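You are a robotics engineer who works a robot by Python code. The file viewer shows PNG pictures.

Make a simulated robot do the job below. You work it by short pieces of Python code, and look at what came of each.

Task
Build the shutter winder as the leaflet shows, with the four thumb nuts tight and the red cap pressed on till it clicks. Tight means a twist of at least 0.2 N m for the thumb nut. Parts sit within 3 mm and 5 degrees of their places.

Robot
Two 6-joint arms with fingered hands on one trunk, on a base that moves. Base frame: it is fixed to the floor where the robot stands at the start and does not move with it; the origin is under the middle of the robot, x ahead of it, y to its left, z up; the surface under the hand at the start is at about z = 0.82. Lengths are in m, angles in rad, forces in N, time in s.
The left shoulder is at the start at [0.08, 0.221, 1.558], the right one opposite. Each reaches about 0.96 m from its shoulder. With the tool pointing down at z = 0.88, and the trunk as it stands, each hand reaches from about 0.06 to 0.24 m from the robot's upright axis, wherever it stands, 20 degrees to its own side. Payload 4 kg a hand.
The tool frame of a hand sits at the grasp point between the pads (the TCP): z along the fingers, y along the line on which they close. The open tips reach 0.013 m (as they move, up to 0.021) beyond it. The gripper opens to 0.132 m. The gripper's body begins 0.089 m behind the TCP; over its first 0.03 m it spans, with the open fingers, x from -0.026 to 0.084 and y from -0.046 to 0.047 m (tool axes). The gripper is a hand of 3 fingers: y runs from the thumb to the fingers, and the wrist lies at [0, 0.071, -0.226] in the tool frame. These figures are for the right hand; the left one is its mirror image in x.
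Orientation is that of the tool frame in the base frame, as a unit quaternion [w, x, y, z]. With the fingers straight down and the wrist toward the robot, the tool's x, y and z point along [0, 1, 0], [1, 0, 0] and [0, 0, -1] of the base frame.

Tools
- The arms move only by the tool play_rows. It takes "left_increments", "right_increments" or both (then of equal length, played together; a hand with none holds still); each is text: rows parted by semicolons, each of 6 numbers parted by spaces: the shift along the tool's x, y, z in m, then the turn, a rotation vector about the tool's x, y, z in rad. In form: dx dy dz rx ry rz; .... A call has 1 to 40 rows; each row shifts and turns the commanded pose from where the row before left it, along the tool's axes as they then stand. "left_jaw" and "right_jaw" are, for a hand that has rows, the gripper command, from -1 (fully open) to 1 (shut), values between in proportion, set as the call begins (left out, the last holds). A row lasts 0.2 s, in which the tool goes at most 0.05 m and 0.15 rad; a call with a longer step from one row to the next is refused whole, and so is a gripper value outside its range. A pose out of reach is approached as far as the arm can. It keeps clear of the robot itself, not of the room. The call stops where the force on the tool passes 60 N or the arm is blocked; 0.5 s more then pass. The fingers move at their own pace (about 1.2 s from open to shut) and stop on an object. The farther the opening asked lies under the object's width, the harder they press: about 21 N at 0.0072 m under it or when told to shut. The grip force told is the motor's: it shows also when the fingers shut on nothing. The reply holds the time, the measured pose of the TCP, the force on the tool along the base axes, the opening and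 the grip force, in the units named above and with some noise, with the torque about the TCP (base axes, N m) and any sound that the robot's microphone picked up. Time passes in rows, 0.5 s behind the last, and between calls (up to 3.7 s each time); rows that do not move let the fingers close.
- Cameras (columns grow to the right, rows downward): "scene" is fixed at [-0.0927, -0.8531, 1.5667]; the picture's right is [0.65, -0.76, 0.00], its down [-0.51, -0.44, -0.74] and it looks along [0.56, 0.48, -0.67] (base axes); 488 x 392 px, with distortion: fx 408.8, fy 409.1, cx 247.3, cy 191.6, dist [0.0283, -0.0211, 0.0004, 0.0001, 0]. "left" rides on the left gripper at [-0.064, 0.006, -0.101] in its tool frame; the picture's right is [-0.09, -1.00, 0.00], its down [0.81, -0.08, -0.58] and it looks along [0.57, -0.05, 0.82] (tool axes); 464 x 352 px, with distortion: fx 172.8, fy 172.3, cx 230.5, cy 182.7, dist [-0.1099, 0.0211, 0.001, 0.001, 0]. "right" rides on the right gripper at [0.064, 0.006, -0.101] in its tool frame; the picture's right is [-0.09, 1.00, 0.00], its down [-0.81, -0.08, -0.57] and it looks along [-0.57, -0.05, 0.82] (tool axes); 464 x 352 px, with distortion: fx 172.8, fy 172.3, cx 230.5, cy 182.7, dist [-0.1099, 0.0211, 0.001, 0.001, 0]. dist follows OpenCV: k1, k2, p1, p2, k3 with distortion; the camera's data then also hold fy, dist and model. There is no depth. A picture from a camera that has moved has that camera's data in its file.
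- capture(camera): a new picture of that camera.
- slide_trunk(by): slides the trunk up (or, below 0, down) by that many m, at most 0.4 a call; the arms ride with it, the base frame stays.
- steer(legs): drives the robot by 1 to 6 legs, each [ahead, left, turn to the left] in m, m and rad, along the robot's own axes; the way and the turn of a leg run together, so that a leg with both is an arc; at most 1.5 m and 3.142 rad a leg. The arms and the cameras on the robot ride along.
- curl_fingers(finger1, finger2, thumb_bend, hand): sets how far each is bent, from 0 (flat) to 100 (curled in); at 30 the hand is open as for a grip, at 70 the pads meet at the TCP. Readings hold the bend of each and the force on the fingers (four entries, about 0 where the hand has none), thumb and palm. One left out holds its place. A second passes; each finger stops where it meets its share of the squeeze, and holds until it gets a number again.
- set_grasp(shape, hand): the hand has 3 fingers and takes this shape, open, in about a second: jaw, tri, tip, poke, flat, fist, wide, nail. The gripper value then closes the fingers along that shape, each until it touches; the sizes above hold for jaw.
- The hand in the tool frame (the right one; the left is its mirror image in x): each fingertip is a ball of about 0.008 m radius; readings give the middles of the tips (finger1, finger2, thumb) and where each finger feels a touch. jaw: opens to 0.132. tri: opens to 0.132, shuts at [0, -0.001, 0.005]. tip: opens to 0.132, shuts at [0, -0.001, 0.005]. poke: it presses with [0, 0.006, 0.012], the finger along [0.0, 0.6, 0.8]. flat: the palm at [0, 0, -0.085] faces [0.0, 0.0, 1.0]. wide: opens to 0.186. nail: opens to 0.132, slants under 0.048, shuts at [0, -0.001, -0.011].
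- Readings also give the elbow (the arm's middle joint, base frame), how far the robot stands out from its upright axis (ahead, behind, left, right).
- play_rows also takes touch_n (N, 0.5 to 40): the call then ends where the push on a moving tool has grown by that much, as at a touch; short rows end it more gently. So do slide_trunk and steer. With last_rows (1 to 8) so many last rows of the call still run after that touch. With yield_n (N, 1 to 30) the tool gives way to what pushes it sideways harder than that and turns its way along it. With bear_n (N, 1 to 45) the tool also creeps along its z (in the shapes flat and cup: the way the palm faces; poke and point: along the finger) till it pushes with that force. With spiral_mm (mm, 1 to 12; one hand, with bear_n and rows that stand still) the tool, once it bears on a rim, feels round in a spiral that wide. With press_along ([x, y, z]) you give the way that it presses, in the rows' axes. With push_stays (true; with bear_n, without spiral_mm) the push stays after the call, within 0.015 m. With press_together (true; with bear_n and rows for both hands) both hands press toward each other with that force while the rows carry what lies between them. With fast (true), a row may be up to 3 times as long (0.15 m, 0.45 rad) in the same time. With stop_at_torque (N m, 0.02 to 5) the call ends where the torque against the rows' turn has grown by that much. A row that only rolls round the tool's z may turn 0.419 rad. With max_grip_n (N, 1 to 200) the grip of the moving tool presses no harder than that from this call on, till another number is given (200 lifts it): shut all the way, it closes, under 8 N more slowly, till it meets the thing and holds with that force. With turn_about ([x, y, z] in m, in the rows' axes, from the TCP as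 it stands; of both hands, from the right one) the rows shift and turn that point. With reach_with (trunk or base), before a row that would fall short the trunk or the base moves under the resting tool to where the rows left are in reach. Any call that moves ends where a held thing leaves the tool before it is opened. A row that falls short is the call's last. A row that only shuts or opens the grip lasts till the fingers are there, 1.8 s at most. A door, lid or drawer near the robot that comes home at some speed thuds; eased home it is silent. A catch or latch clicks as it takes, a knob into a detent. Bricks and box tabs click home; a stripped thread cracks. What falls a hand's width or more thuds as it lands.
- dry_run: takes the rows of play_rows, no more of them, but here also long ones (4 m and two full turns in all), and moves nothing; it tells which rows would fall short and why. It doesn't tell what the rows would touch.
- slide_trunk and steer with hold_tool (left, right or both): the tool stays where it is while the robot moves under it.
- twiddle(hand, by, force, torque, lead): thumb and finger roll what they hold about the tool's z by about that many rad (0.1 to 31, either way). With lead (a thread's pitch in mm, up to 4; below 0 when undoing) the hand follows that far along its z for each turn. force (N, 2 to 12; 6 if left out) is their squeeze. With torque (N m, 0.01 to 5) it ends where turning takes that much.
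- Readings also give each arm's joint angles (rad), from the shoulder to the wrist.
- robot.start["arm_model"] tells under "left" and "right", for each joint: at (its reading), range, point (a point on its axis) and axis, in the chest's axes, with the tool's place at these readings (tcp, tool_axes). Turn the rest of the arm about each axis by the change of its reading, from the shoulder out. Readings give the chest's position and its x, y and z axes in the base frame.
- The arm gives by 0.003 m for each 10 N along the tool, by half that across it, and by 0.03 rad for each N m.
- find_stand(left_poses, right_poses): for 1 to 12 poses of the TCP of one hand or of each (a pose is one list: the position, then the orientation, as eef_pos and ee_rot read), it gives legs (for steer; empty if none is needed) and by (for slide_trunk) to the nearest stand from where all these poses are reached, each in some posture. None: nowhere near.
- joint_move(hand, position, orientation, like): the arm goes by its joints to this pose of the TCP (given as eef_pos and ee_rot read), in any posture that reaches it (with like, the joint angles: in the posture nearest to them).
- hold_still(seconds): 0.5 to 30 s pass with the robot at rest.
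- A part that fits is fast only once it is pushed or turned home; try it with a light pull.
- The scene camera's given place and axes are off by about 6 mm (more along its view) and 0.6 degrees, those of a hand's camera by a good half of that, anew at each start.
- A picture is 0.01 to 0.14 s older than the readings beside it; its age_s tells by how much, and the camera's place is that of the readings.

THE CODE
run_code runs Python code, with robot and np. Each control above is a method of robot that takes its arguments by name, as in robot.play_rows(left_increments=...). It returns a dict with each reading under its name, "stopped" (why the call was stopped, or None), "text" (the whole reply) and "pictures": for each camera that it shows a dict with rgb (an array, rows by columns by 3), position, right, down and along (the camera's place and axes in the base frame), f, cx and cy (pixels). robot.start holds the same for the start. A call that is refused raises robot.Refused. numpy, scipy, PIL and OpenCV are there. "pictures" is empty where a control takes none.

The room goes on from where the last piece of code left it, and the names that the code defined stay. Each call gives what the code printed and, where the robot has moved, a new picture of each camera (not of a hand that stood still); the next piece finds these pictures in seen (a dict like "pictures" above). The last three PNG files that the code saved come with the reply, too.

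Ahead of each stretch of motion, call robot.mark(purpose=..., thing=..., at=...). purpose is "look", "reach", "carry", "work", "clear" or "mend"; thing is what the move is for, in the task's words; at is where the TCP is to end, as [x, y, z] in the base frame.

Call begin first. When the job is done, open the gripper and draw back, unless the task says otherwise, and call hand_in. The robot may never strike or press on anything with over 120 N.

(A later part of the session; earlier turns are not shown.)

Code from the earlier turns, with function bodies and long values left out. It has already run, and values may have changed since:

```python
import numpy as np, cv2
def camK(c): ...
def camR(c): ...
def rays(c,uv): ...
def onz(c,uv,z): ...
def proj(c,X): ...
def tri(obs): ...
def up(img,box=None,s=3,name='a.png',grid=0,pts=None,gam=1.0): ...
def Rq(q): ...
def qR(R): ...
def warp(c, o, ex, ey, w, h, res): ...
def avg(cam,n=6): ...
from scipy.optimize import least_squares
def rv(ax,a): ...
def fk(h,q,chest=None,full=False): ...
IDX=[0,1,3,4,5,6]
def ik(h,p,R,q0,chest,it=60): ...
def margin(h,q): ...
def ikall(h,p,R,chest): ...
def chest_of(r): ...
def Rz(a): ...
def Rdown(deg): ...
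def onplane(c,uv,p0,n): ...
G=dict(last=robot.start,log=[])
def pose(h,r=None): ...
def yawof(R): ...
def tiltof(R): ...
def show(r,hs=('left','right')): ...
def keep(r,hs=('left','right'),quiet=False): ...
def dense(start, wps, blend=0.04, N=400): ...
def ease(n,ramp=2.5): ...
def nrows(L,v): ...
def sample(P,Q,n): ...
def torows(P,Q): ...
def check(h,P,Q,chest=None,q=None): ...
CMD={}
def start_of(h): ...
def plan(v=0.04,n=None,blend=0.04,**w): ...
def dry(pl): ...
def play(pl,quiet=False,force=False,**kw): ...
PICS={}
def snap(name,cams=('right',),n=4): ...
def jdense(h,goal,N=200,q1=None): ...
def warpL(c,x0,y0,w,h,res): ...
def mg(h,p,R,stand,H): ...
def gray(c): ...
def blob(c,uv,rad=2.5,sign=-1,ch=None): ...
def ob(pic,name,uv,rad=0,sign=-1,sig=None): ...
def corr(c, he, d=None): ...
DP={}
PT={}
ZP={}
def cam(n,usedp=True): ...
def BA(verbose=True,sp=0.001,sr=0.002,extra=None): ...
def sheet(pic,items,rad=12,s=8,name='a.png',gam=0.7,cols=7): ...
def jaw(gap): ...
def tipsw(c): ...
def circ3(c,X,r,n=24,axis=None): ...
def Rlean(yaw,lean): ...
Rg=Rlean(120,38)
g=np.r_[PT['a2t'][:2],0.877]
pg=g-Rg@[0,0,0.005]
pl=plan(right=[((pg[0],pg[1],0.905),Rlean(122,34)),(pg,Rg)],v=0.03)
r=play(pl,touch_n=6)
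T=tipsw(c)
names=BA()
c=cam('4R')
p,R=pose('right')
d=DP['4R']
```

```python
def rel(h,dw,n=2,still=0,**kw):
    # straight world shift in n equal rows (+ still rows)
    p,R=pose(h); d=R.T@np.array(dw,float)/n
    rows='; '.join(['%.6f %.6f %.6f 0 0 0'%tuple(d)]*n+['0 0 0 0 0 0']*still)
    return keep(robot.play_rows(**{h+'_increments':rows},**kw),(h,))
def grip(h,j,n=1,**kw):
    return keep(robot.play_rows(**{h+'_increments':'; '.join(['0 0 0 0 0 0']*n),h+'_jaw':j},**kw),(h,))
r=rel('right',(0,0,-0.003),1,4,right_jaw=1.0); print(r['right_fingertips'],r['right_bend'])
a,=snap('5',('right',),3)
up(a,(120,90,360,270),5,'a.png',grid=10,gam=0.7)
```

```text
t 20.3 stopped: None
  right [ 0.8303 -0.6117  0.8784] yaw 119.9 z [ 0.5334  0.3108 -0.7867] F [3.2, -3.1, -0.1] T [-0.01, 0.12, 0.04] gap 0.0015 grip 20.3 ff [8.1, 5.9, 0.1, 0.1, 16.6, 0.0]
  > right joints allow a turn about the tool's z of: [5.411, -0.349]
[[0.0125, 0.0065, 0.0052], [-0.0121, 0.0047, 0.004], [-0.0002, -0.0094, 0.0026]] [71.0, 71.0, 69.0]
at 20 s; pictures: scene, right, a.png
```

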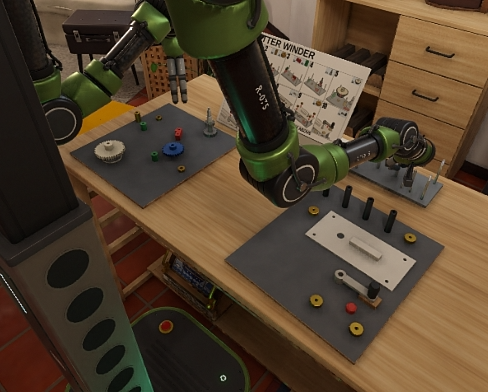

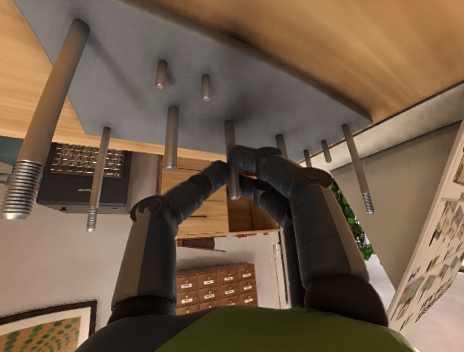

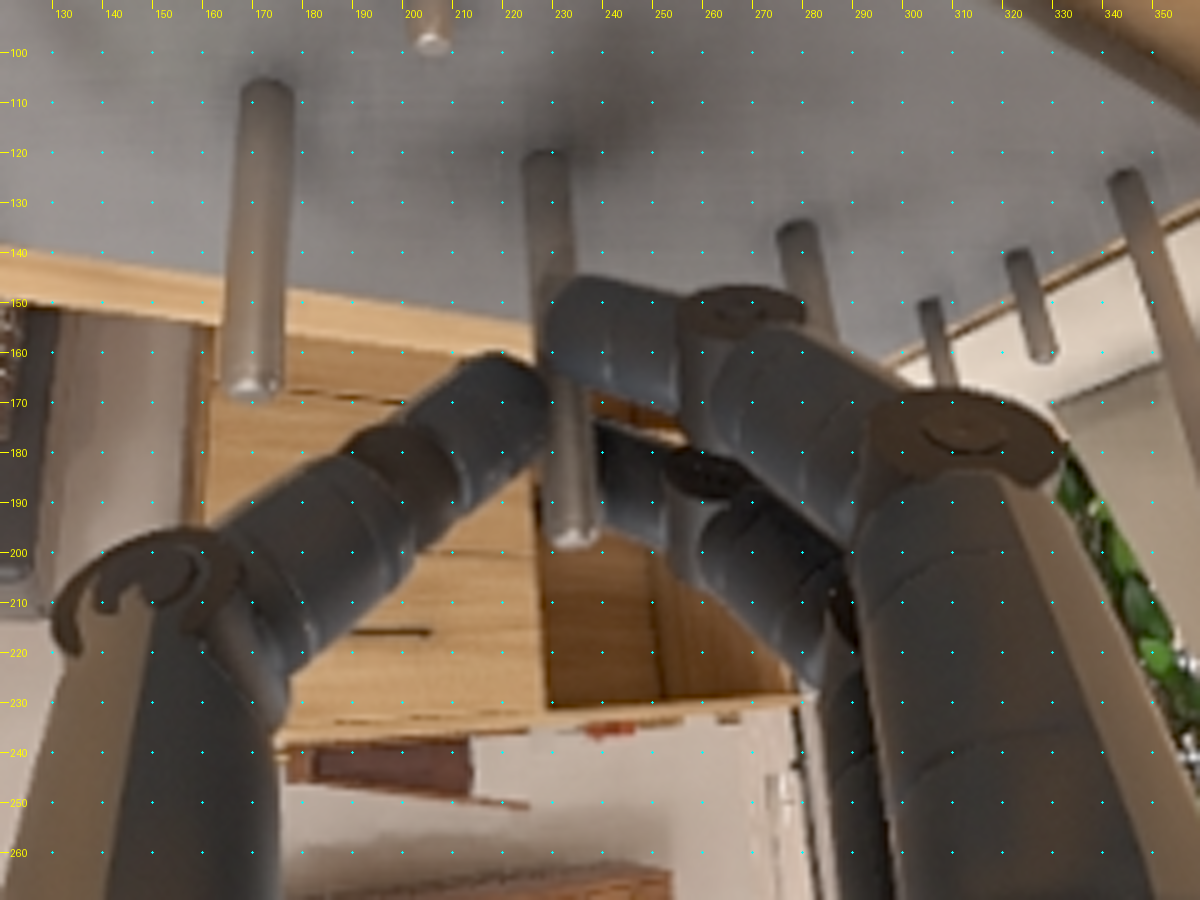

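```python
robot.mark(purpose='carry',thing='base plate',at=[0.55,-0.325,0.879])
r=rel('right',(0,0,0.015),4,0,touch_n=22); print(r['right_fingertips'],r['right_bend'])
a,c=snap('6',('right','scene'),3)
up(a,None,3,'a.png',grid=20,gam=0.8)
```

```text
t 21.8 stopped: None
  right [ 0.8294 -0.6117  0.8866] yaw 120.1 z [ 0.5256  0.312  -0.7915] F [0.9, 0.0, -19.1] T [-0.04, 0.13, 0.01] gap 0.0 grip 21.3 ff [15.4, 8.5, 0.0, 0.0, 16.1, 0.0]
  > right joints allow a turn about the tool's z of: [5.411, -0.349]
[[0.0119, 0.0087, 0.0056], [-0.0123, 0.0042, 0.0037], [0.0001, -0.0073, 0.0029]] [70.0, 72.0, 72.0]
at 22 s; pictures: scene, right, a.png
```

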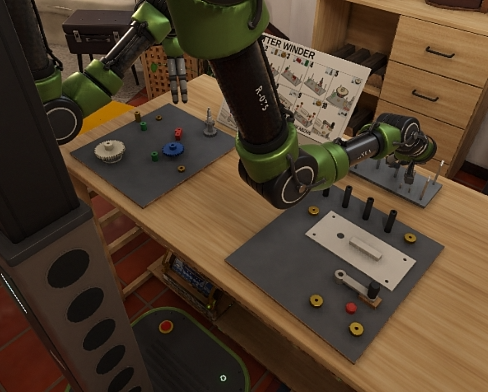

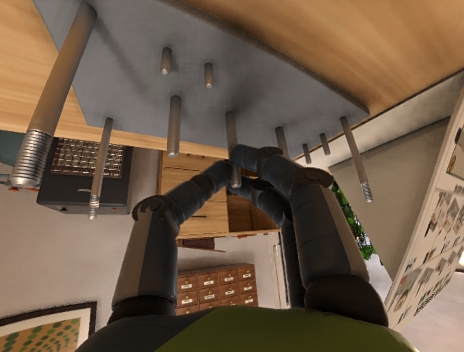

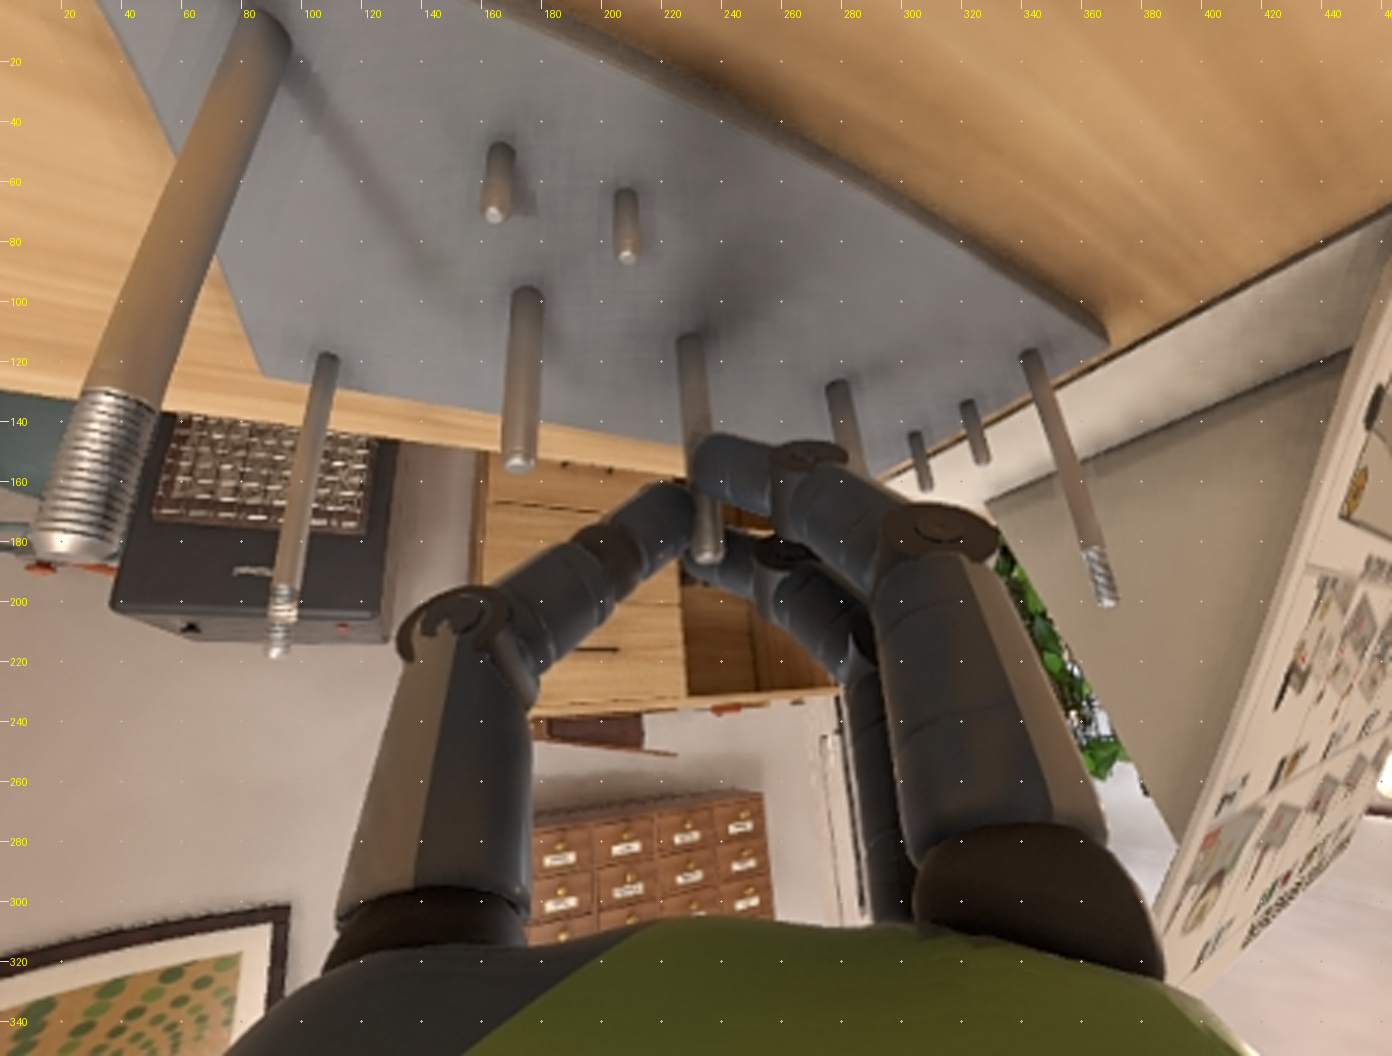

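```python
S6=avg('scene',12); 
def shift(a,b,box):
    A=gray(a)[box[1]:box[3],box[0]:box[2]]; B=gray(b)[box[1]:box[3],box[0]:box[2]]
    W=np.eye(2,3,dtype=np.float32)
    try:
        cc,W=cv2.findTransformECC(A,B,W,cv2.MOTION_TRANSLATION,(3,100,1e-6),None,1); return np.round(W[:,2],3),round(cc,3)
    except Exception as e: return None
for nm,box in dict(cornerR=(415,195,436,212),cornerFar=(430,178,448,192),edge=(385,186,412,203),pillar=(382,205,402,236),nut=(400,228,420,246)).items():
    print(nm,shift(PICS['1S'],S6,box),shift(PICS['1S'],PICS['3S'],box))
R6=avg('right',8)
for nm,box in dict(drawer=(185,205,225,235),chest=(185,262,255,300),pic=(10,300,95,350),heater=(45,140,85,180),leaf=(410,230,460,300),q=(150,40,220,92),a3=(160,88,188,125),r=(315,128,335,158),s3=(100,112,118,128)).items():
    print(nm,shift(PICS['4R'],PICS['5R'],box),shift(PICS['6R'],R6,box))
up(PICS['1S'],(335,130,455,215),6,'a.png'); up(S6,(335,130,455,215),6,'b.png')
```

```text
cornerR (array([-1.33 ,  0.528], dtype=float32), 0.91) (array([-0.046, -0.025], dtype=float32), 0.991)
cornerFar (array([-0.534,  0.36 ], dtype=float32), 0.914) (array([0.025, 0.012], dtype=float32), 0.997)
edge (array([-1.345,  0.282], dtype=float32), 0.833) (array([-0.079, -0.005], dtype=float32), 0.99)
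pillar (array([-0.009, -0.09 ], dtype=float32), 0.994) (array([-0.042, -0.019], dtype=float32), 0.997)
nut (array([0.05 , 0.045], dtype=float32), 0.996) (array([0.005, 0.025], dtype=float32), 0.999)
drawer (array([-14.208,   0.384], dtype=float32), 0.512) (array([0.001, 0.002], dtype=float32), 1.0)
chest (array([0.378, 0.441], dtype=float32), 0.909) (array([ 0.003, -0.   ], dtype=float32), 1.0)
pic (array([0.115, 0.645], dtype=float32), 0.992) (array([ 0.001, -0.001], dtype=float32), 1.0)
heater (array([0.481, 1.206], dtype=float32), 0.641) (array([-0.   , -0.002], dtype=float32), 1.0)
leaf (array([3.273, 2.819], dtype=float32), 0.804) (array([-0.002,  0.002], dtype=float32), 1.0)
q (array([0.703, 3.037], dtype=float32), 0.966) (array([0.001, 0.001], dtype=float32), 0.999)
a3 (array([0.532, 2.406], dtype=float32), 0.916) (array([-0.006, -0.011], dtype=float32), 1.0)
r (array([2.145, 1.842], dtype=float32), 0.977) (array([-0.005, -0.001], dtype=float32), 1.0)
s3 (array([-0.172, 15.09 ], dtype=float32), 0.783) (array([-0.002, -0.017], dtype=float32), 1.0)
at 22 s; pictures: a.png, b.png
```

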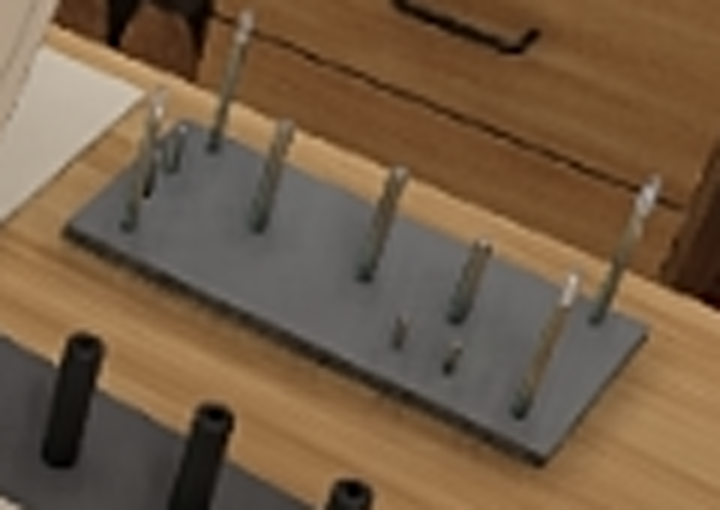

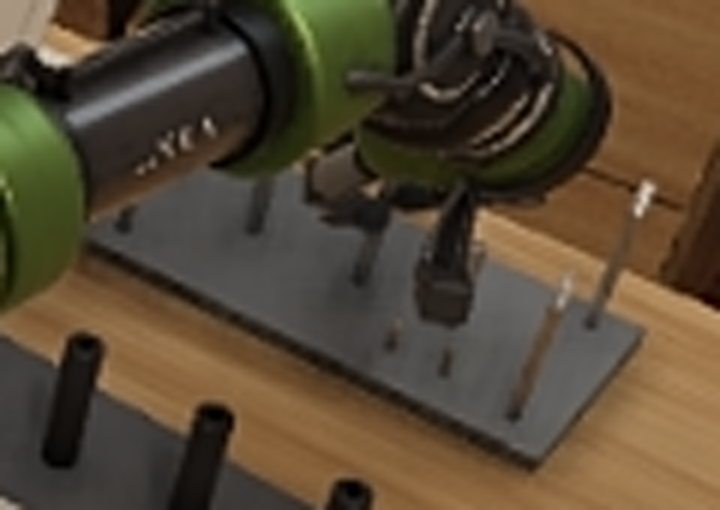

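```python
def mg2(h,p,R,stand,H,branch=None):
    s=ikall(h,np.array(p),R,(np.array([stand[0]+0.003,stand[1],H]),Rz(stand[2])))
    s=[q for q in s if q[5]<0]
    if not s: return None
    q=max(s,key=lambda q:margin(h,q)); return round(float(margin(h,q)),2),np.round(q[IDX],2)
cx,cy=0.785,-0.655
T=[('wA',(0.47,-0.142,0.835),-95),('wB',(0.60,0.106,0.835),-85),('sp',(0.55,0.147,0.855),-80),('g1',(0.454,-0.049,0.845),-70),('g2',(0.532,0.097,0.845),-75),('pawl',(0.576,-0.016,0.84),-53),('shaft',(0.651,-0.077,0.90),-90),('drum',(0.379,0.053,0.87),-55),('drumhi',(0.379,0.053,0.98),-55),('blue',(0.509,-0.066,0.853),-80),
 ('a1',(cx,cy+0.049,0.845),-180),('a3',(cx,cy-0.048,0.845),-180),('a3hi',(cx,cy-0.048,0.99),-170),('q',(cx-0.035,cy-0.048,0.845),-180),('r',(cx+0.012,cy+0.1,0.85),-100),('rhi',(cx+0.012,cy+0.1,0.95),-100)]
for stand,H in [((0.15,-0.19,0.0),1.46),((0.15,-0.22,0.15),1.44)]:
    print(stand,H)
    for n,p,y in T: print('  ',n,y,mg2('right',p,Rdown(y),stand,H))
poses=[list(map(float,p))+qR(Rdown(y)) for n,p,y in T if n in('wA','wB','sp','g1','pawl','drum','drumhi','a1','a3','a3hi','q','r')]
print(robot.find_stand(right_poses=poses))
```

```text
(0.15, -0.19, 0.0) 1.46
   wA -95 (0.75, array([-0.7 , -0.2 ,  1.8 ,  0.53, -1.13,  2.25]))
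   wB -85 (0.56, array([-0.87,  0.69,  0.59,  0.65, -0.86,  2.02]))
   sp -80 (0.63, array([-0.97,  0.68,  0.67,  0.61, -0.91,  2.09]))
   g1 -70 (0.71, array([-0.87,  0.01,  1.62,  0.62, -1.3 ,  2.02]))
   g2 -75 (0.93, array([-0.94,  0.48,  0.97,  0.61, -1.06,  2.05]))
   pawl -53 (0.54, array([-0.71,  0.39,  1.11,  0.7 , -1.47,  1.58]))
   shaft -90 (0.67, array([-0.56,  0.32,  1.39,  0.6 , -1.34,  2.1 ]))
   drum -55 (0.68, array([-1.13,  0.18,  1.5 ,  0.62, -1.33,  2.05]))
   drumhi -55 (0.42, array([-1.13,  0.22,  1.76,  0.6 , -1.59,  2.22]))
   blue -80 (0.73, array([-0.75,  0.05,  1.6 ,  0.6 , -1.28,  2.09]))
   a1 -180 (0.37, array([ 0.38,  0.41,  1.08,  0.32, -0.86,  2.63]))
   a3 -180 (0.62, array([ 0.54,  0.58,  0.81,  0.47, -0.83,  2.38]))
   a3hi -170 (0.6, array([ 0.56,  0.57,  1.25,  0.46, -1.3 ,  2.4 ]))
   q -180 (0.62, array([ 0.58,  0.46,  1.01,  0.46, -0.91,  2.39]))
   r -100 (0.52, array([ 0.37,  0.73,  0.55,  0.69, -1.48,  1.24]))
   rhi -100 (0.24, array([ 0.37,  0.63,  1.03,  0.7 , -1.77,  1.48]))
(0.15, -0.22, 0.15) 1.44
   wA -95 (0.62, array([-0.66, -0.23,  1.89,  0.46, -1.13,  2.38]))
   wB -85 (0.76, array([-0.78,  0.61,  0.79,  0.57, -0.93,  2.18]))
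   sp -80 (0.78, array([-0.88,  0.63,  0.81,  0.55, -0.96,  2.22]))
   g1 -70 (0.71, array([-0.81, -0.01,  1.7 ,  0.58, -1.3 ,  2.14]))
   g2 -75 (0.84, array([-0.85,  0.45,  1.08,  0.57, -1.09,  2.16]))
   pawl -53 (0.51, array([-0.63,  0.34,  1.24,  0.7 , -1.49,  1.68]))
   shaft -90 (0.64, array([-0.47,  0.27,  1.51,  0.57, -1.37,  2.19]))
   drum -55 (0.68, array([-1.06,  0.19,  1.54,  0.58, -1.33,  2.15]))
   drumhi -55 (0.42, array([-1.06,  0.24,  1.79,  0.56, -1.59,  2.31]))
   blue -80 (0.72, array([-0.69,  0.02,  1.69,  0.56, -1.29,  2.2 ]))
   a1 -180 (0.32, array([ 0.53,  0.29,  1.32,  0.29, -0.97,  2.68]))
   a3 -180 (0.54, array([ 0.7 ,  0.43,  1.12,  0.42, -0.97,  2.46]))
   a3hi -170 (0.55, array([ 0.72,  0.48,  1.46,  0.45, -1.41,  2.45]))
   q -180 (0.56, array([ 0.73,  0.33,  1.26,  0.42, -1.03,  2.44]))
   r -100 (0.37, array([ 0.51,  0.53,  0.97,  0.68, -1.64,  1.38]))
   rhi -100 (0.14, array([ 0.51,  0.52,  1.28,  0.72, -1.87,  1.58]))
{'stopped': None, 'text': 'legs: [[0.0, -0.075, 0.0], [0.0, 0.0, 1.047]]\nby: -0.1', 'legs': [[0.0, -0.075, 0.0], [0.0, 0.0, 1.047]], 'by': -0.1, 'pictures': {}}
at 22 s; pictures: scene
```

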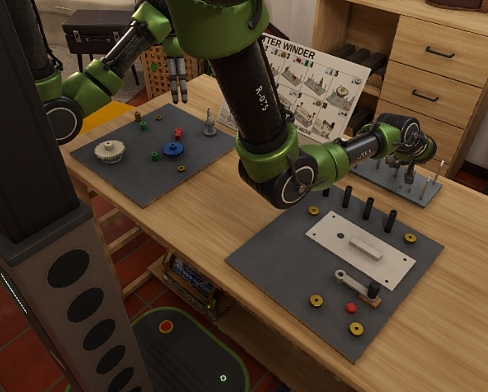

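```python
p,R=pose('right')
tgt=p+np.array([-0.042,-0.046,-0.003])
robot.mark(purpose='carry',thing='base plate',at=[float(v) for v in tgt])
pl=plan(right=[(p+[0,0,-0.003],R,0.001),(tgt,R)],v=0.005)
r=play(pl,touch_n=18); print(r['right_fingertips'],r['right_bend'])
a,c=snap('7',('right','scene'),3)
up(a,None,3,'a.png',grid=20,gam=0.8)
```

```text
check right rows 16 minmargin 0.90 endmargin 0.90 maxerr 0.0000 maxdq 0.03 q [ 0.32  0.16  0.    1.33 -0.12 -0.59 -2.11]
t 24.0 stopped: stopped in row 9 (right hand): the held thing left the tool; the commanded pose is now the measured one
  right [ 0.8155 -0.6292  0.8927] yaw 120.0 z [ 0.5393  0.3086 -0.7835] F [0.0, -0.2, -0.2] T [-0.02, -0.02, 0.0] gap 0.0 grip 21.1 ff [0.1, 0.0, 0.0, 0.0, 0.1, 0.0]
  > right joints allow a turn about the tool's z of: [5.411, -0.349]
  > stopped in row 9 (right hand): the held thing left the tool; the commanded pose is now the measured one
  err right [28.1 28.5  9.1] mm [-0.0257 -0.8692 -0.3299] deg
[[0.0125, 0.0038, 0.0044], [-0.012, -0.0059, -0.0011], [0.0, 0.0037, -0.0005]] [72.0, 77.0, 76.0]
at 24 s; pictures: scene, right, a.png
```

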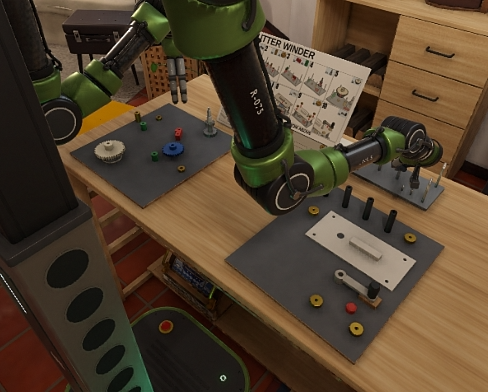

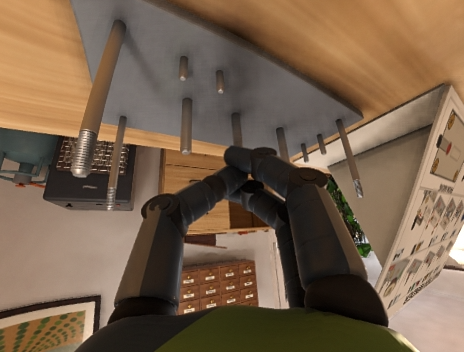

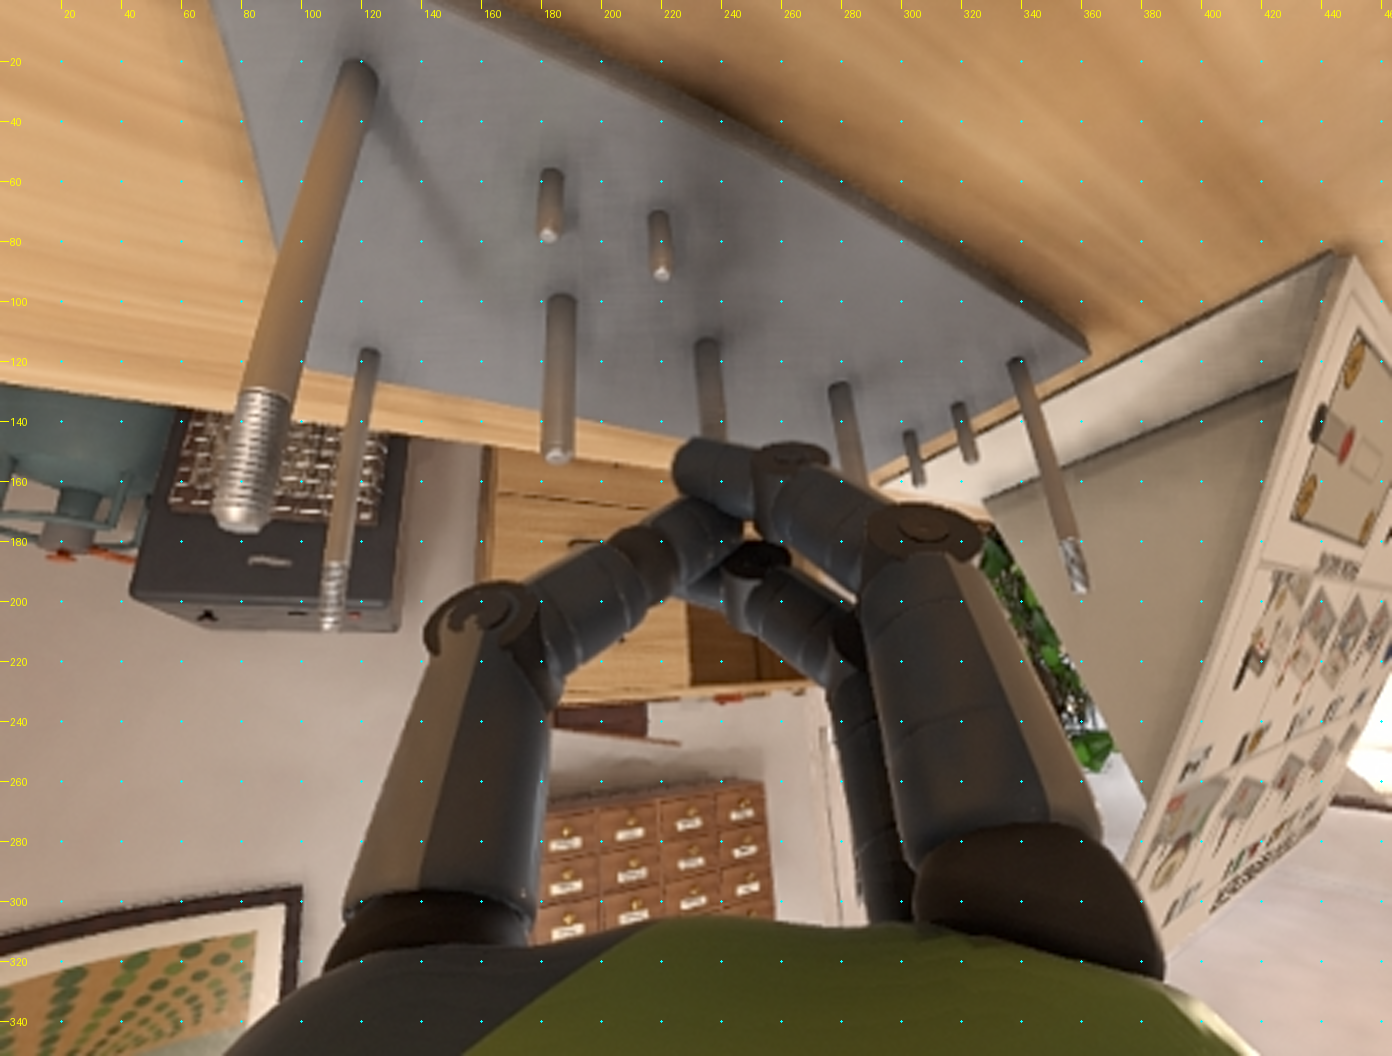

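```python
lib5=r'''
# base model: X along the row of axles, Y across, z above the plate's top
BM={}
def mkBM():
    S=np.array([(PT[k+'b'][:2]+PT[k+'t'][:2])/2 for k in ['s1','s2','s3','s4']]); c0=S.mean(0)
    ex_=(S[2]+S[3]-S[0]-S[1]); ex_/=np.linalg.norm(ex_); ey_=np.array([-ex_[1],ex_[0]]); zb=PT['a2b'][2]
    for n in PT:
        if n[:2] in('s1','s2','s3','s4','a1','a2','a3','q1','q2','r1','r2','bc'): d=PT[n][:2]-c0; BM[n]=np.array([d@ex_,d@ey_,PT[n][2]-zb])
    return np.r_[c0,zb,np.arctan2(ex_[1],ex_[0])]
def bw(B,X):
    X=np.array(BM[X] if isinstance(X,str) else X,float); return X@Rz(B[3]).T+B[:3]
def fitB(c,obs,B0,sz=0.001,verbose=True):
    N=list(obs); uv=np.array([obs[n] for n in N],float); X=np.array([BM[n] for n in N])
    f=lambda B:np.r_[((proj(c,bw(B,X))-uv)/0.4).ravel(),(B[2]-B0[2])/sz]
    s=least_squares(f,np.array(B0,float),x_scale=0.001,loss='soft_l1')
    if verbose: print('B',s.x[:3],np.degrees(s.x[3]).round(2),{n:np.round(e,1).tolist() for n,e in zip(N,proj(c,bw(s.x,X))-uv)})
    return s.x
'''
open('lib5.py','w').write(lib5); exec(lib5)
B0=mkBM(); print(B0,np.degrees(B0[3]))
for n in sorted(BM): print(n,np.round(BM[n]*1000,1))
B7=fitB(cam('7R'),dict(a3b=(186.7,100),a3t=(185,152),a2b=(235.4,114.5),a1b=(279.4,128.7),q1t=(219.8,90.7),q2t=(182.3,77.7),s4b=(119.3,24.5),s3b=(122.8,117),s1b=(338.5,120),r1b=(319.2,135),r2b=(303,144),r1t=(323.3,152.7)),B0)
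print(bw(B7,'a2t'))
```

```text
[ 0.8332 -0.605   0.8305 -1.5822] -90.65101001463914
a1b [-50.4   0.4   0. ]
a1t [-49.6  -1.1  61.3]
a2b [ 3.4 -0.3  0. ]
a2t [ 3.7 -0.6 62.6]
a3b [47.7 -0.3 -0. ]
a3t [47.6 -0.8 46.1]
bc1 [-118.7  -55.8   -0.1]
bc2 [112.7 -56.7  -0. ]
bc3 [113.5  54.   -0.1]
bc4 [-118.1   54.6   -0. ]
q1t [ 35.5 -34.7  18.1]
q2t [ 59.4 -34.8  18.2]
r1b [-102.5  -11.3   -0. ]
r1t [-102.4  -11.2   23.4]
r2b [-102.5   13.    -0. ]
r2t [-103.    13.2   23.4]
s1b [-96.2 -39.4   0. ]
s1t [-94.8 -40.7  78.2]
s2b [-95.5  41.3  -0. ]
s2t [-93.5  38.8  78.1]
s3b [95.  39.9 -0. ]
s3t [95.7 41.3 78.2]
s4b [ 94.1 -40.4  -0. ]
s4t [ 95.2 -40.7  78.2]
B [ 0.8253 -0.6112  0.8316] -92.18 {'a3b': [0.0, -0.0], 'a3t': [0.3, -0.2], 'a2b': [-0.0, -0.3], 'a1b': [-0.1, -0.1], 'q1t': [0.4, 0.7], 'q2t': [-0.4, 0.9], 's4b': [0.1, -0.1], 's3b': [-0.3, 0.1], 's1b': [0.1, -0.1], 'r1b': [-0.2, -0.5], 'r2b': [-0.5, -0.1], 'r1t': [0.3, -0.0]}
[ 0.8246 -0.6149  0.8941]
at 24 s; pictures: none, as the robot has not moved
```

```python
a2=bw(B7,'a2t'); Rg=Rlean(127,40); pg=np.r_[a2[:2],0.871]-Rg@[0,0,0.005]
robot.mark(purpose='mend',thing='base plate',at=[float(v) for v in pg])
p,R=pose('right')
pl=plan(right=[(p+[0,0,0.008],R,0.004),(np.r_[pg[:2],0.903],Rg,0.005),(pg,Rg)],v=0.007)
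r=play(pl,right_jaw=jaw(0.024),touch_n=6); print(r['right_fingertips'])
a,=snap('8',('right',),3)
c=cam('8R'); T=tipsw(c)
up(c,None,3,'a.png',grid=20,gam=0.8,pts=np.vstack([circ3(c,t,0.008) for t in T]+[proj(c,bw(B7,np.array(list(BM.values()))))]))
p,R=pose('right'); print(R.T@(np.r_[a2[:2],0.871]-p))
```

```text
check right rows 14 minmargin 0.78 endmargin 0.79 maxerr 0.0000 maxdq 0.04 q [ 0.27  0.25  0.    1.17 -0.01 -0.48 -2.22]
t 27.3 stopped: None
  right [ 0.8232 -0.6167  0.8755] yaw 127.0 z [ 0.5119  0.3892 -0.7658] F [-0.2, -0.3, 1.1] T [0.06, 0.02, -0.01] gap 0.0244 grip 0.1 ff [0.1, 0.0, 0.0, 0.0, 0.0, 0.1]
  > right joints allow a turn about the tool's z of: [2.793, -0.175]
  err right [1.1991 0.1614 0.6698] mm [0.1468 0.0829 0.0464] deg
[[0.012, 0.0199, 0.0048], [-0.0117, 0.0201, 0.0056], [0.0, -0.0205, 0.0045]]
[0.0012 0.0006 0.0048]
at 27 s; pictures: scene, right, a.png
```

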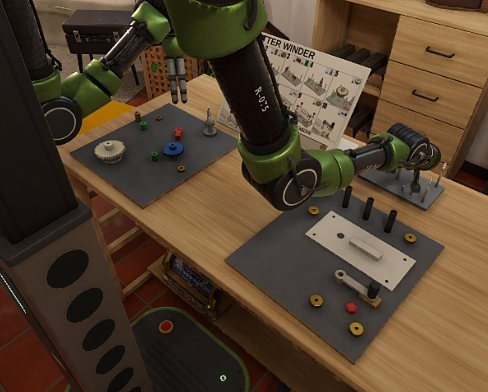

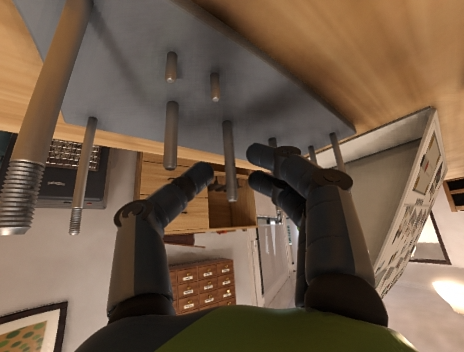

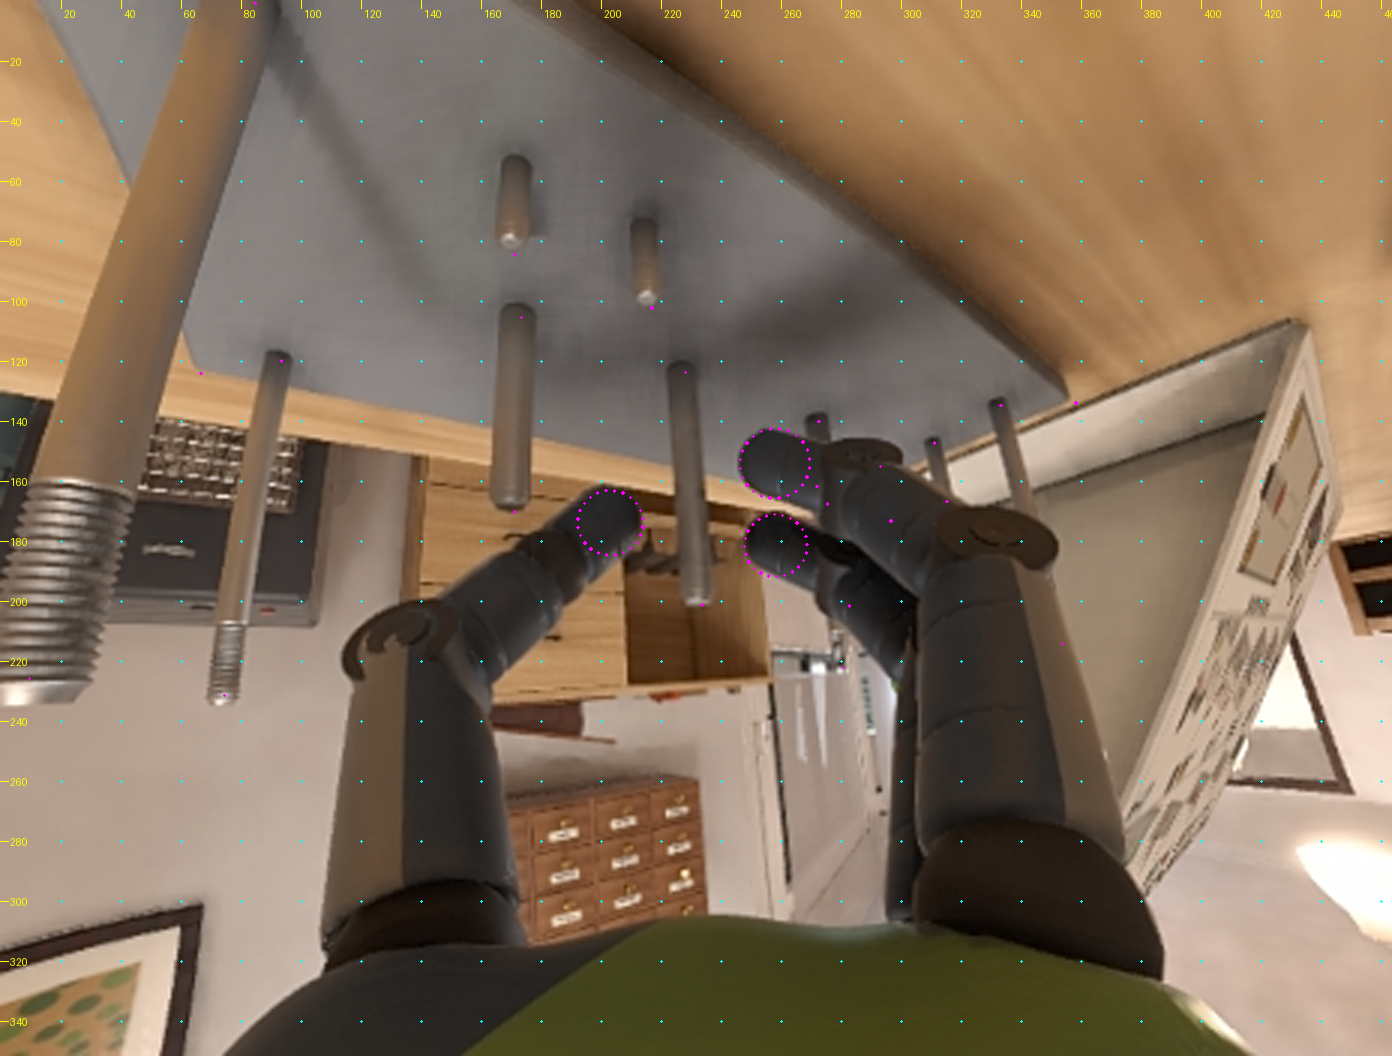

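```python
r=rel('right',(-0.0008,-0.0006,-0.001),1,4,right_jaw=1.0); print(r['right_fingertips'])
p,R=pose('right'); tgt=p+np.array([-0.038,-0.047,0.003])
robot.mark(purpose='carry',thing='base plate',at=[float(v) for v in tgt])
pl=plan(right=[(p+[-0.002,-0.002,0.003],R,0.001),(tgt,R)],v=0.005)
r=play(pl); print(r['right_fingertips'],r['right_bend'])
a,c=snap('9',('right','scene'),3)
up(a,None,3,'a.png',grid=20,gam=0.8)
```

```text
t 29.0 stopped: None
  right [ 0.8225 -0.6173  0.8755] yaw 127.0 z [ 0.5119  0.3892 -0.7658] F [1.5, -0.1, 0.1] T [-0.01, 0.04, 0.04] gap 0.0027 grip 12.8 ff [3.0, 3.0, 0.0, 0.0, 6.5, 0.1]
  > right joints allow a turn about the tool's z of: [2.793, -0.175]
[[0.0117, 0.0057, 0.0049], [-0.0122, 0.005, 0.0049], [0.0003, -0.0108, 0.0032]]
  check right rows 15 minmargin 0.53 endmargin 0.53 maxerr 0.0000 maxdq 0.02 q [ 0.39  0.19  0.    1.27  0.2  -0.53 -2.47]
t 32.4 stopped: None
  right [ 0.7861 -0.6591  0.8773] yaw 127.1 z [ 0.5082  0.3885 -0.7686] F [7.5, 9.3, 0.1] T [-0.02, 0.15, -0.04] gap 0.0006 grip 21.3 ff [10.0, 20.7, 0.0, 0.0, 15.5, 0.1]
  > right joints allow a turn about the tool's z of: [5.76, -0.175]
  err right [ 1.6  5.2 -1.2] mm [-0.118   0.2287  0.0931] deg
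[[0.0117, 0.0057, 0.0049], [-0.0115, 0.0061, 0.006], [0.0003, -0.0079, 0.0022]] [71.0, 70.0, 69.0]
at 32 s; pictures: scene, right, a.png
```

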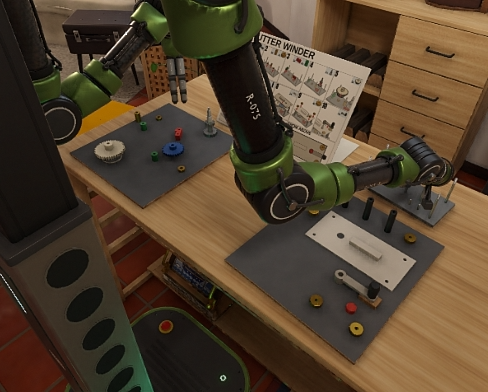

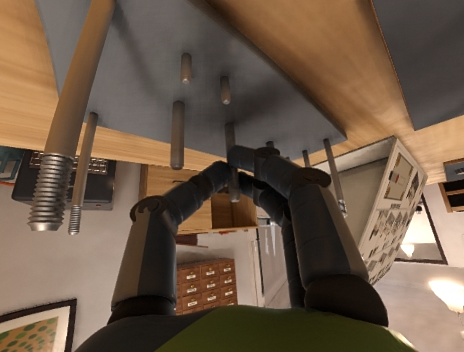

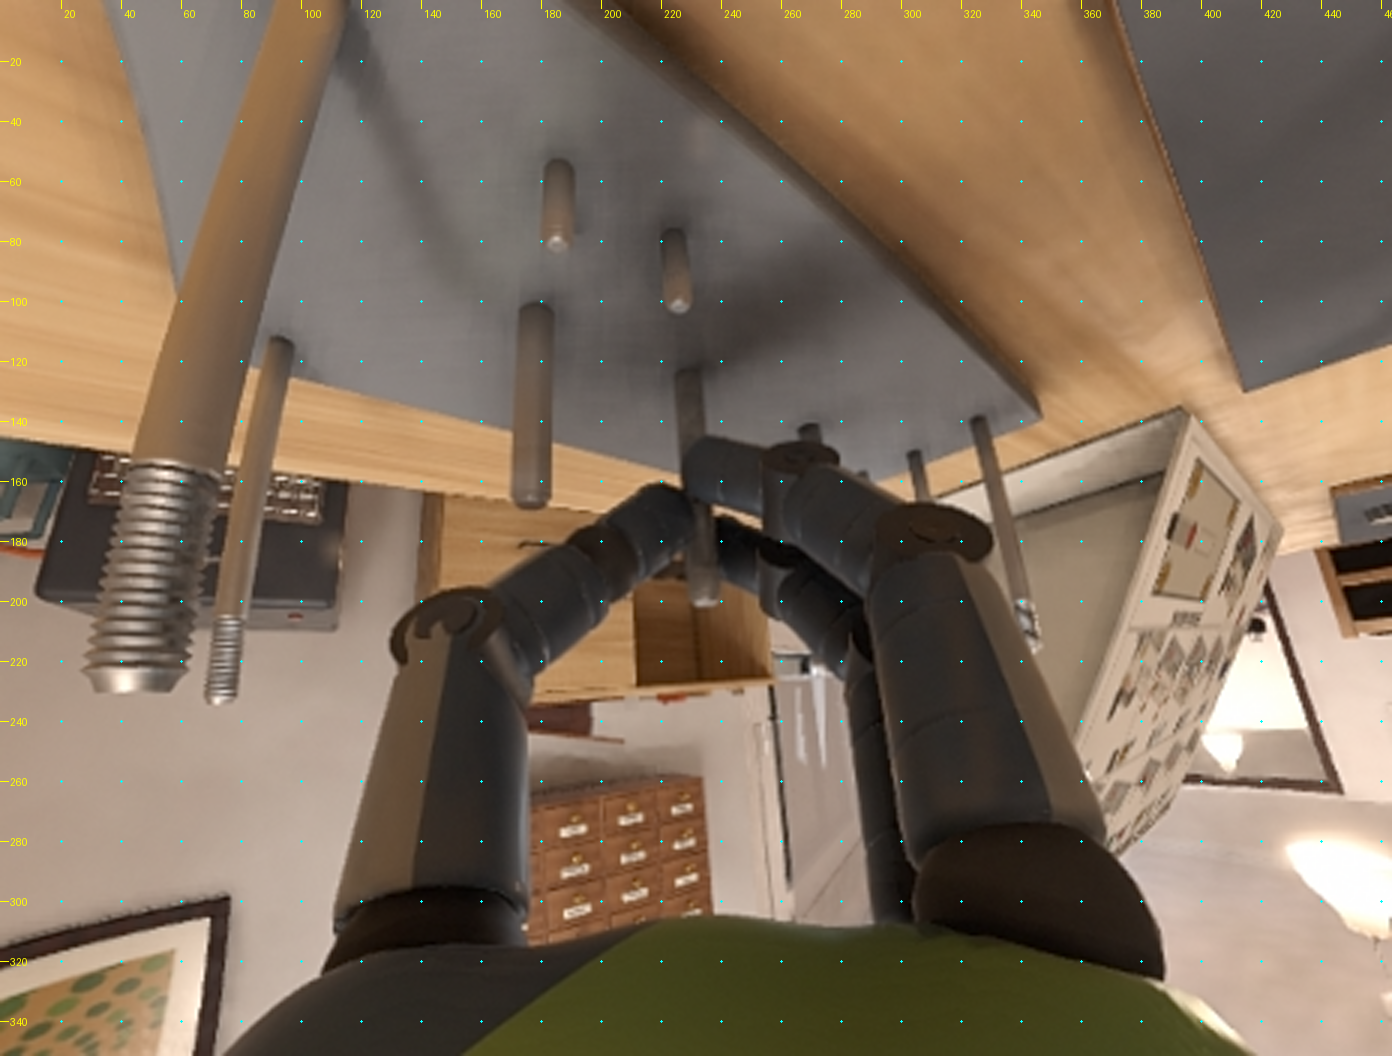

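```python
B9=fitB(cam('9R'),dict(a3b=(178,103.6),a3t=(176.7,167),a2b=(229.5,124.5),a2t=(235,200.5),a1b=(269.3,142.5),q1t=(226,101),q2t=(185.3,80.7),s3b=(93,113.7),s1b=(325.8,139.8),r1b=(304.3,151)),B7+[-0.037,-0.042,0,-0.1])
p,R=pose('right')
CMD['right']=(p+[-0.0016,-0.0045,0.001],R)
robot.mark(purpose='clear',thing='base plate',at=[0.74,-0.62,1.0])
pl=plan(right=[(p+[0,0,0.001],R)],n=2); r=play(pl,right_jaw=jaw(0.032)); CMD.clear()
print(r['right_fingertips'])
p,R=pose('right')
pl=plan(right=[(p+[0,0,0.06],R,0.02),((0.74,-0.62,1.0),Rdown(127))],left=[((0.42,0.26,1.06),Rdown(-70),0.25),((0.20,0.38,1.06),Rdown(-30))])
dry(pl)
```

```text
B [ 0.7902 -0.6525  0.8305] -96.7 {'a3b': [0.2, -0.2], 'a3t': [-0.1, 0.7], 'a2b': [-0.3, -0.2], 'a2t': [0.0, -0.5], 'a1b': [0.1, -0.3], 'q1t': [0.4, 1.7], 'q2t': [-0.0, 1.5], 's3b': [-0.6, -0.3], 's1b': [0.1, -0.4], 'r1b': [0.0, -0.6]}
  check right rows 2 minmargin 0.54 endmargin 0.55 maxerr 0.0000 maxdq 0.01 q [ 0.38  0.19  0.    1.27  0.18 -0.53 -2.45]
t 33.4 stopped: None
  right [ 0.7856 -0.6601  0.8772] yaw 127.1 z [ 0.5143  0.3866 -0.7656] F [-0.4, 0.6, 0.0] T [0.02, 0.0, -0.02] gap 0.0267 grip 0.0 ff [0.0, 0.0, 0.1, 0.1, 0.0, 0.0]
  > right joints allow a turn about the tool's z of: [5.76, -0.175]
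  err right [-0.5 -1.  -1.1] mm [-0.089  -0.4118 -0.0773] deg
[[0.0122, 0.0199, 0.0049], [-0.0124, 0.0227, 0.0047], [0.0001, -0.0217, 0.0044]]
  check right rows 18 minmargin 0.56 endmargin 0.57 maxerr 0.0000 maxdq 0.07 q [ 0.08  0.31  0.    1.61 -0.51 -1.44 -2.35]
  check left rows 18 minmargin 0.24 endmargin 0.24 maxerr 0.0000 maxdq 0.12 q [ 1.47  0.23  0.    1.91 -0.64 -1.77 -2.24]
every row is in reach
left fingertips at the last pose, as now bent (base frame): [[0.259, 0.333, 1.054], [0.271, 0.354, 1.054], [0.136, 0.418, 1.055]]
right fingertips at the last pose, as now bent (base frame): [[0.718, -0.611, 0.996], [0.736, -0.595, 0.996], [0.753, -0.637, 0.997]]
at 33 s; pictures: scene, right
```

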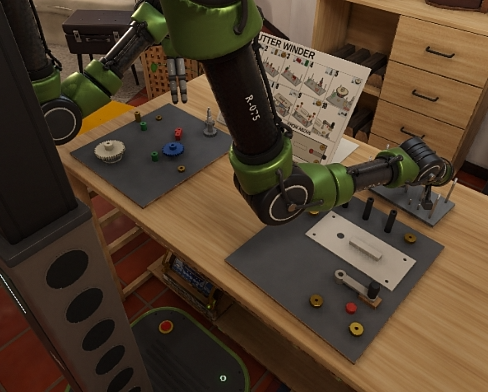

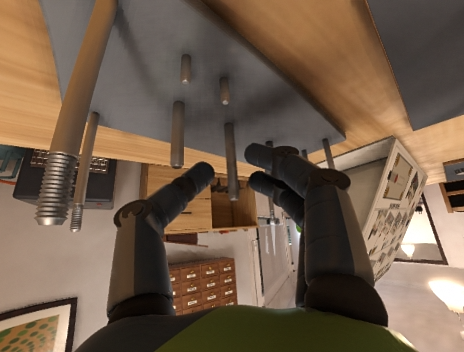

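```python
snap('10',('right',),3)
robot.mark(purpose='reach',thing='brass spacer',at=[0.60,-0.52,1.01])
pl=plan(right=[(p+[0,0,0.075],R,0.025),((0.60,-0.52,1.01),Rdown(140))],left=[((0.44,0.28,1.03),Rdown(-75),0.25),((0.20,0.43,1.02),Rdown(-30))])
r=play(pl)
a,b,c=snap('11',('right','left','scene'),4)
def rob(r=None):
    r=r or G['last']; return np.array(r['robot x, y, heading'])
def dry_from(stand,H,targets):
    # express targets as seen from another stand, dry-run them from here
    cur=rob(); Hc=G['last']['chest position'][2]
    for n,p_,y in targets:
        A=Rz(cur[2]-stand[2]); pw=A@(np.array(p_)-[stand[0],stand[1],H])+[cur[0],cur[1],Hc]; Rw=A@Rdown(y)
        P,Q,L=dense(pose('right'),[(np.r_[pw[:2],max(pw[2],1.0)],Rw,0.0),(pw,Rw)]); P,Q=sample(P,Q,24)
        t=robot.dry_run(right_increments=torows(P,Q))['text'].split('\n')[0]
        print(n,y,mg2('right',p_,Rdown(y),stand,H)[0],t[:230])
TT=[('wA',(0.47,-0.142,0.832),150),('wB',(0.60,0.106,0.832),165),('sp',(0.55,0.147,0.85),170),('g1',(0.454,-0.049,0.845),165),('drum',(0.379,0.053,0.87),180),('a3',(0.785,-0.70,0.845),120),('a1',(0.796,-0.603,0.845),120),('r',(0.814,-0.553,0.85),83)]
dry_from((0.13,-0.22,0.26),1.46,TT)
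```

```text
check right rows 19 minmargin 0.45 endmargin 0.45 maxerr 0.0000 maxdq 0.07 q [-0.16 -0.06  0.    2.11 -0.5  -1.55 -2.41]
  check left rows 19 minmargin 0.28 endmargin 0.38 maxerr 0.0000 maxdq 0.12 q [ 1.48  0.32  0.    1.67 -0.63 -1.63 -2.15]
t 38.5 stopped: None
  right [ 0.5998 -0.5192  1.0105] yaw 139.9 z [ 0.0027 -0.001  -1.    ] F [0.4, -0.1, -0.6] T [-0.02, 0.03, -0.03] gap 0.0326 grip 0.1 ff [0.0, 0.0, 0.1, 0.1, 0.1, 0.1]
  left [0.2    0.4314 1.0189] yaw -30.1 z [-0.002   0.0035 -1.    ] F [0.4, -0.5, 1.6] T [0.01, -0.03, 0.03] gap 0.1317 grip 0.0 ff [0.0, 0.0, 0.1, 0.0, 0.0, 0.1]
  > left joints allow a turn about the tool's z of: [0.873, -0.698]
  > right joints allow a turn about the tool's z of: [0.698, -0.524]
  err right [-0.2  0.8  0.5] mm [-0.0554 -0.1522 -0.0977] deg
  err left [ 0.   1.4 -1.1] mm [ 0.1986  0.1147 -0.0978] deg
wA 150 0.36 every row is in reach
Traceback (most recent call last):
  File "code26", line 18, in <module>
    dry_from((0.13,-0.22,0.26),1.46,TT)
    ~~~~~~~~^^^^^^^^^^^^^^^^^^^^^^^^^^^
  File "code26", line 16, in dry_from
    print(n,y,mg2('right',p_,Rdown(y),stand,H)[0],t[:230])
              ~~~~~~~~~~~~~~~~~~~~~~~~~~~~~~~~^^^
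TypeError: 'NoneType' object is not subscriptable
at 38 s; pictures: scene, right, left
```

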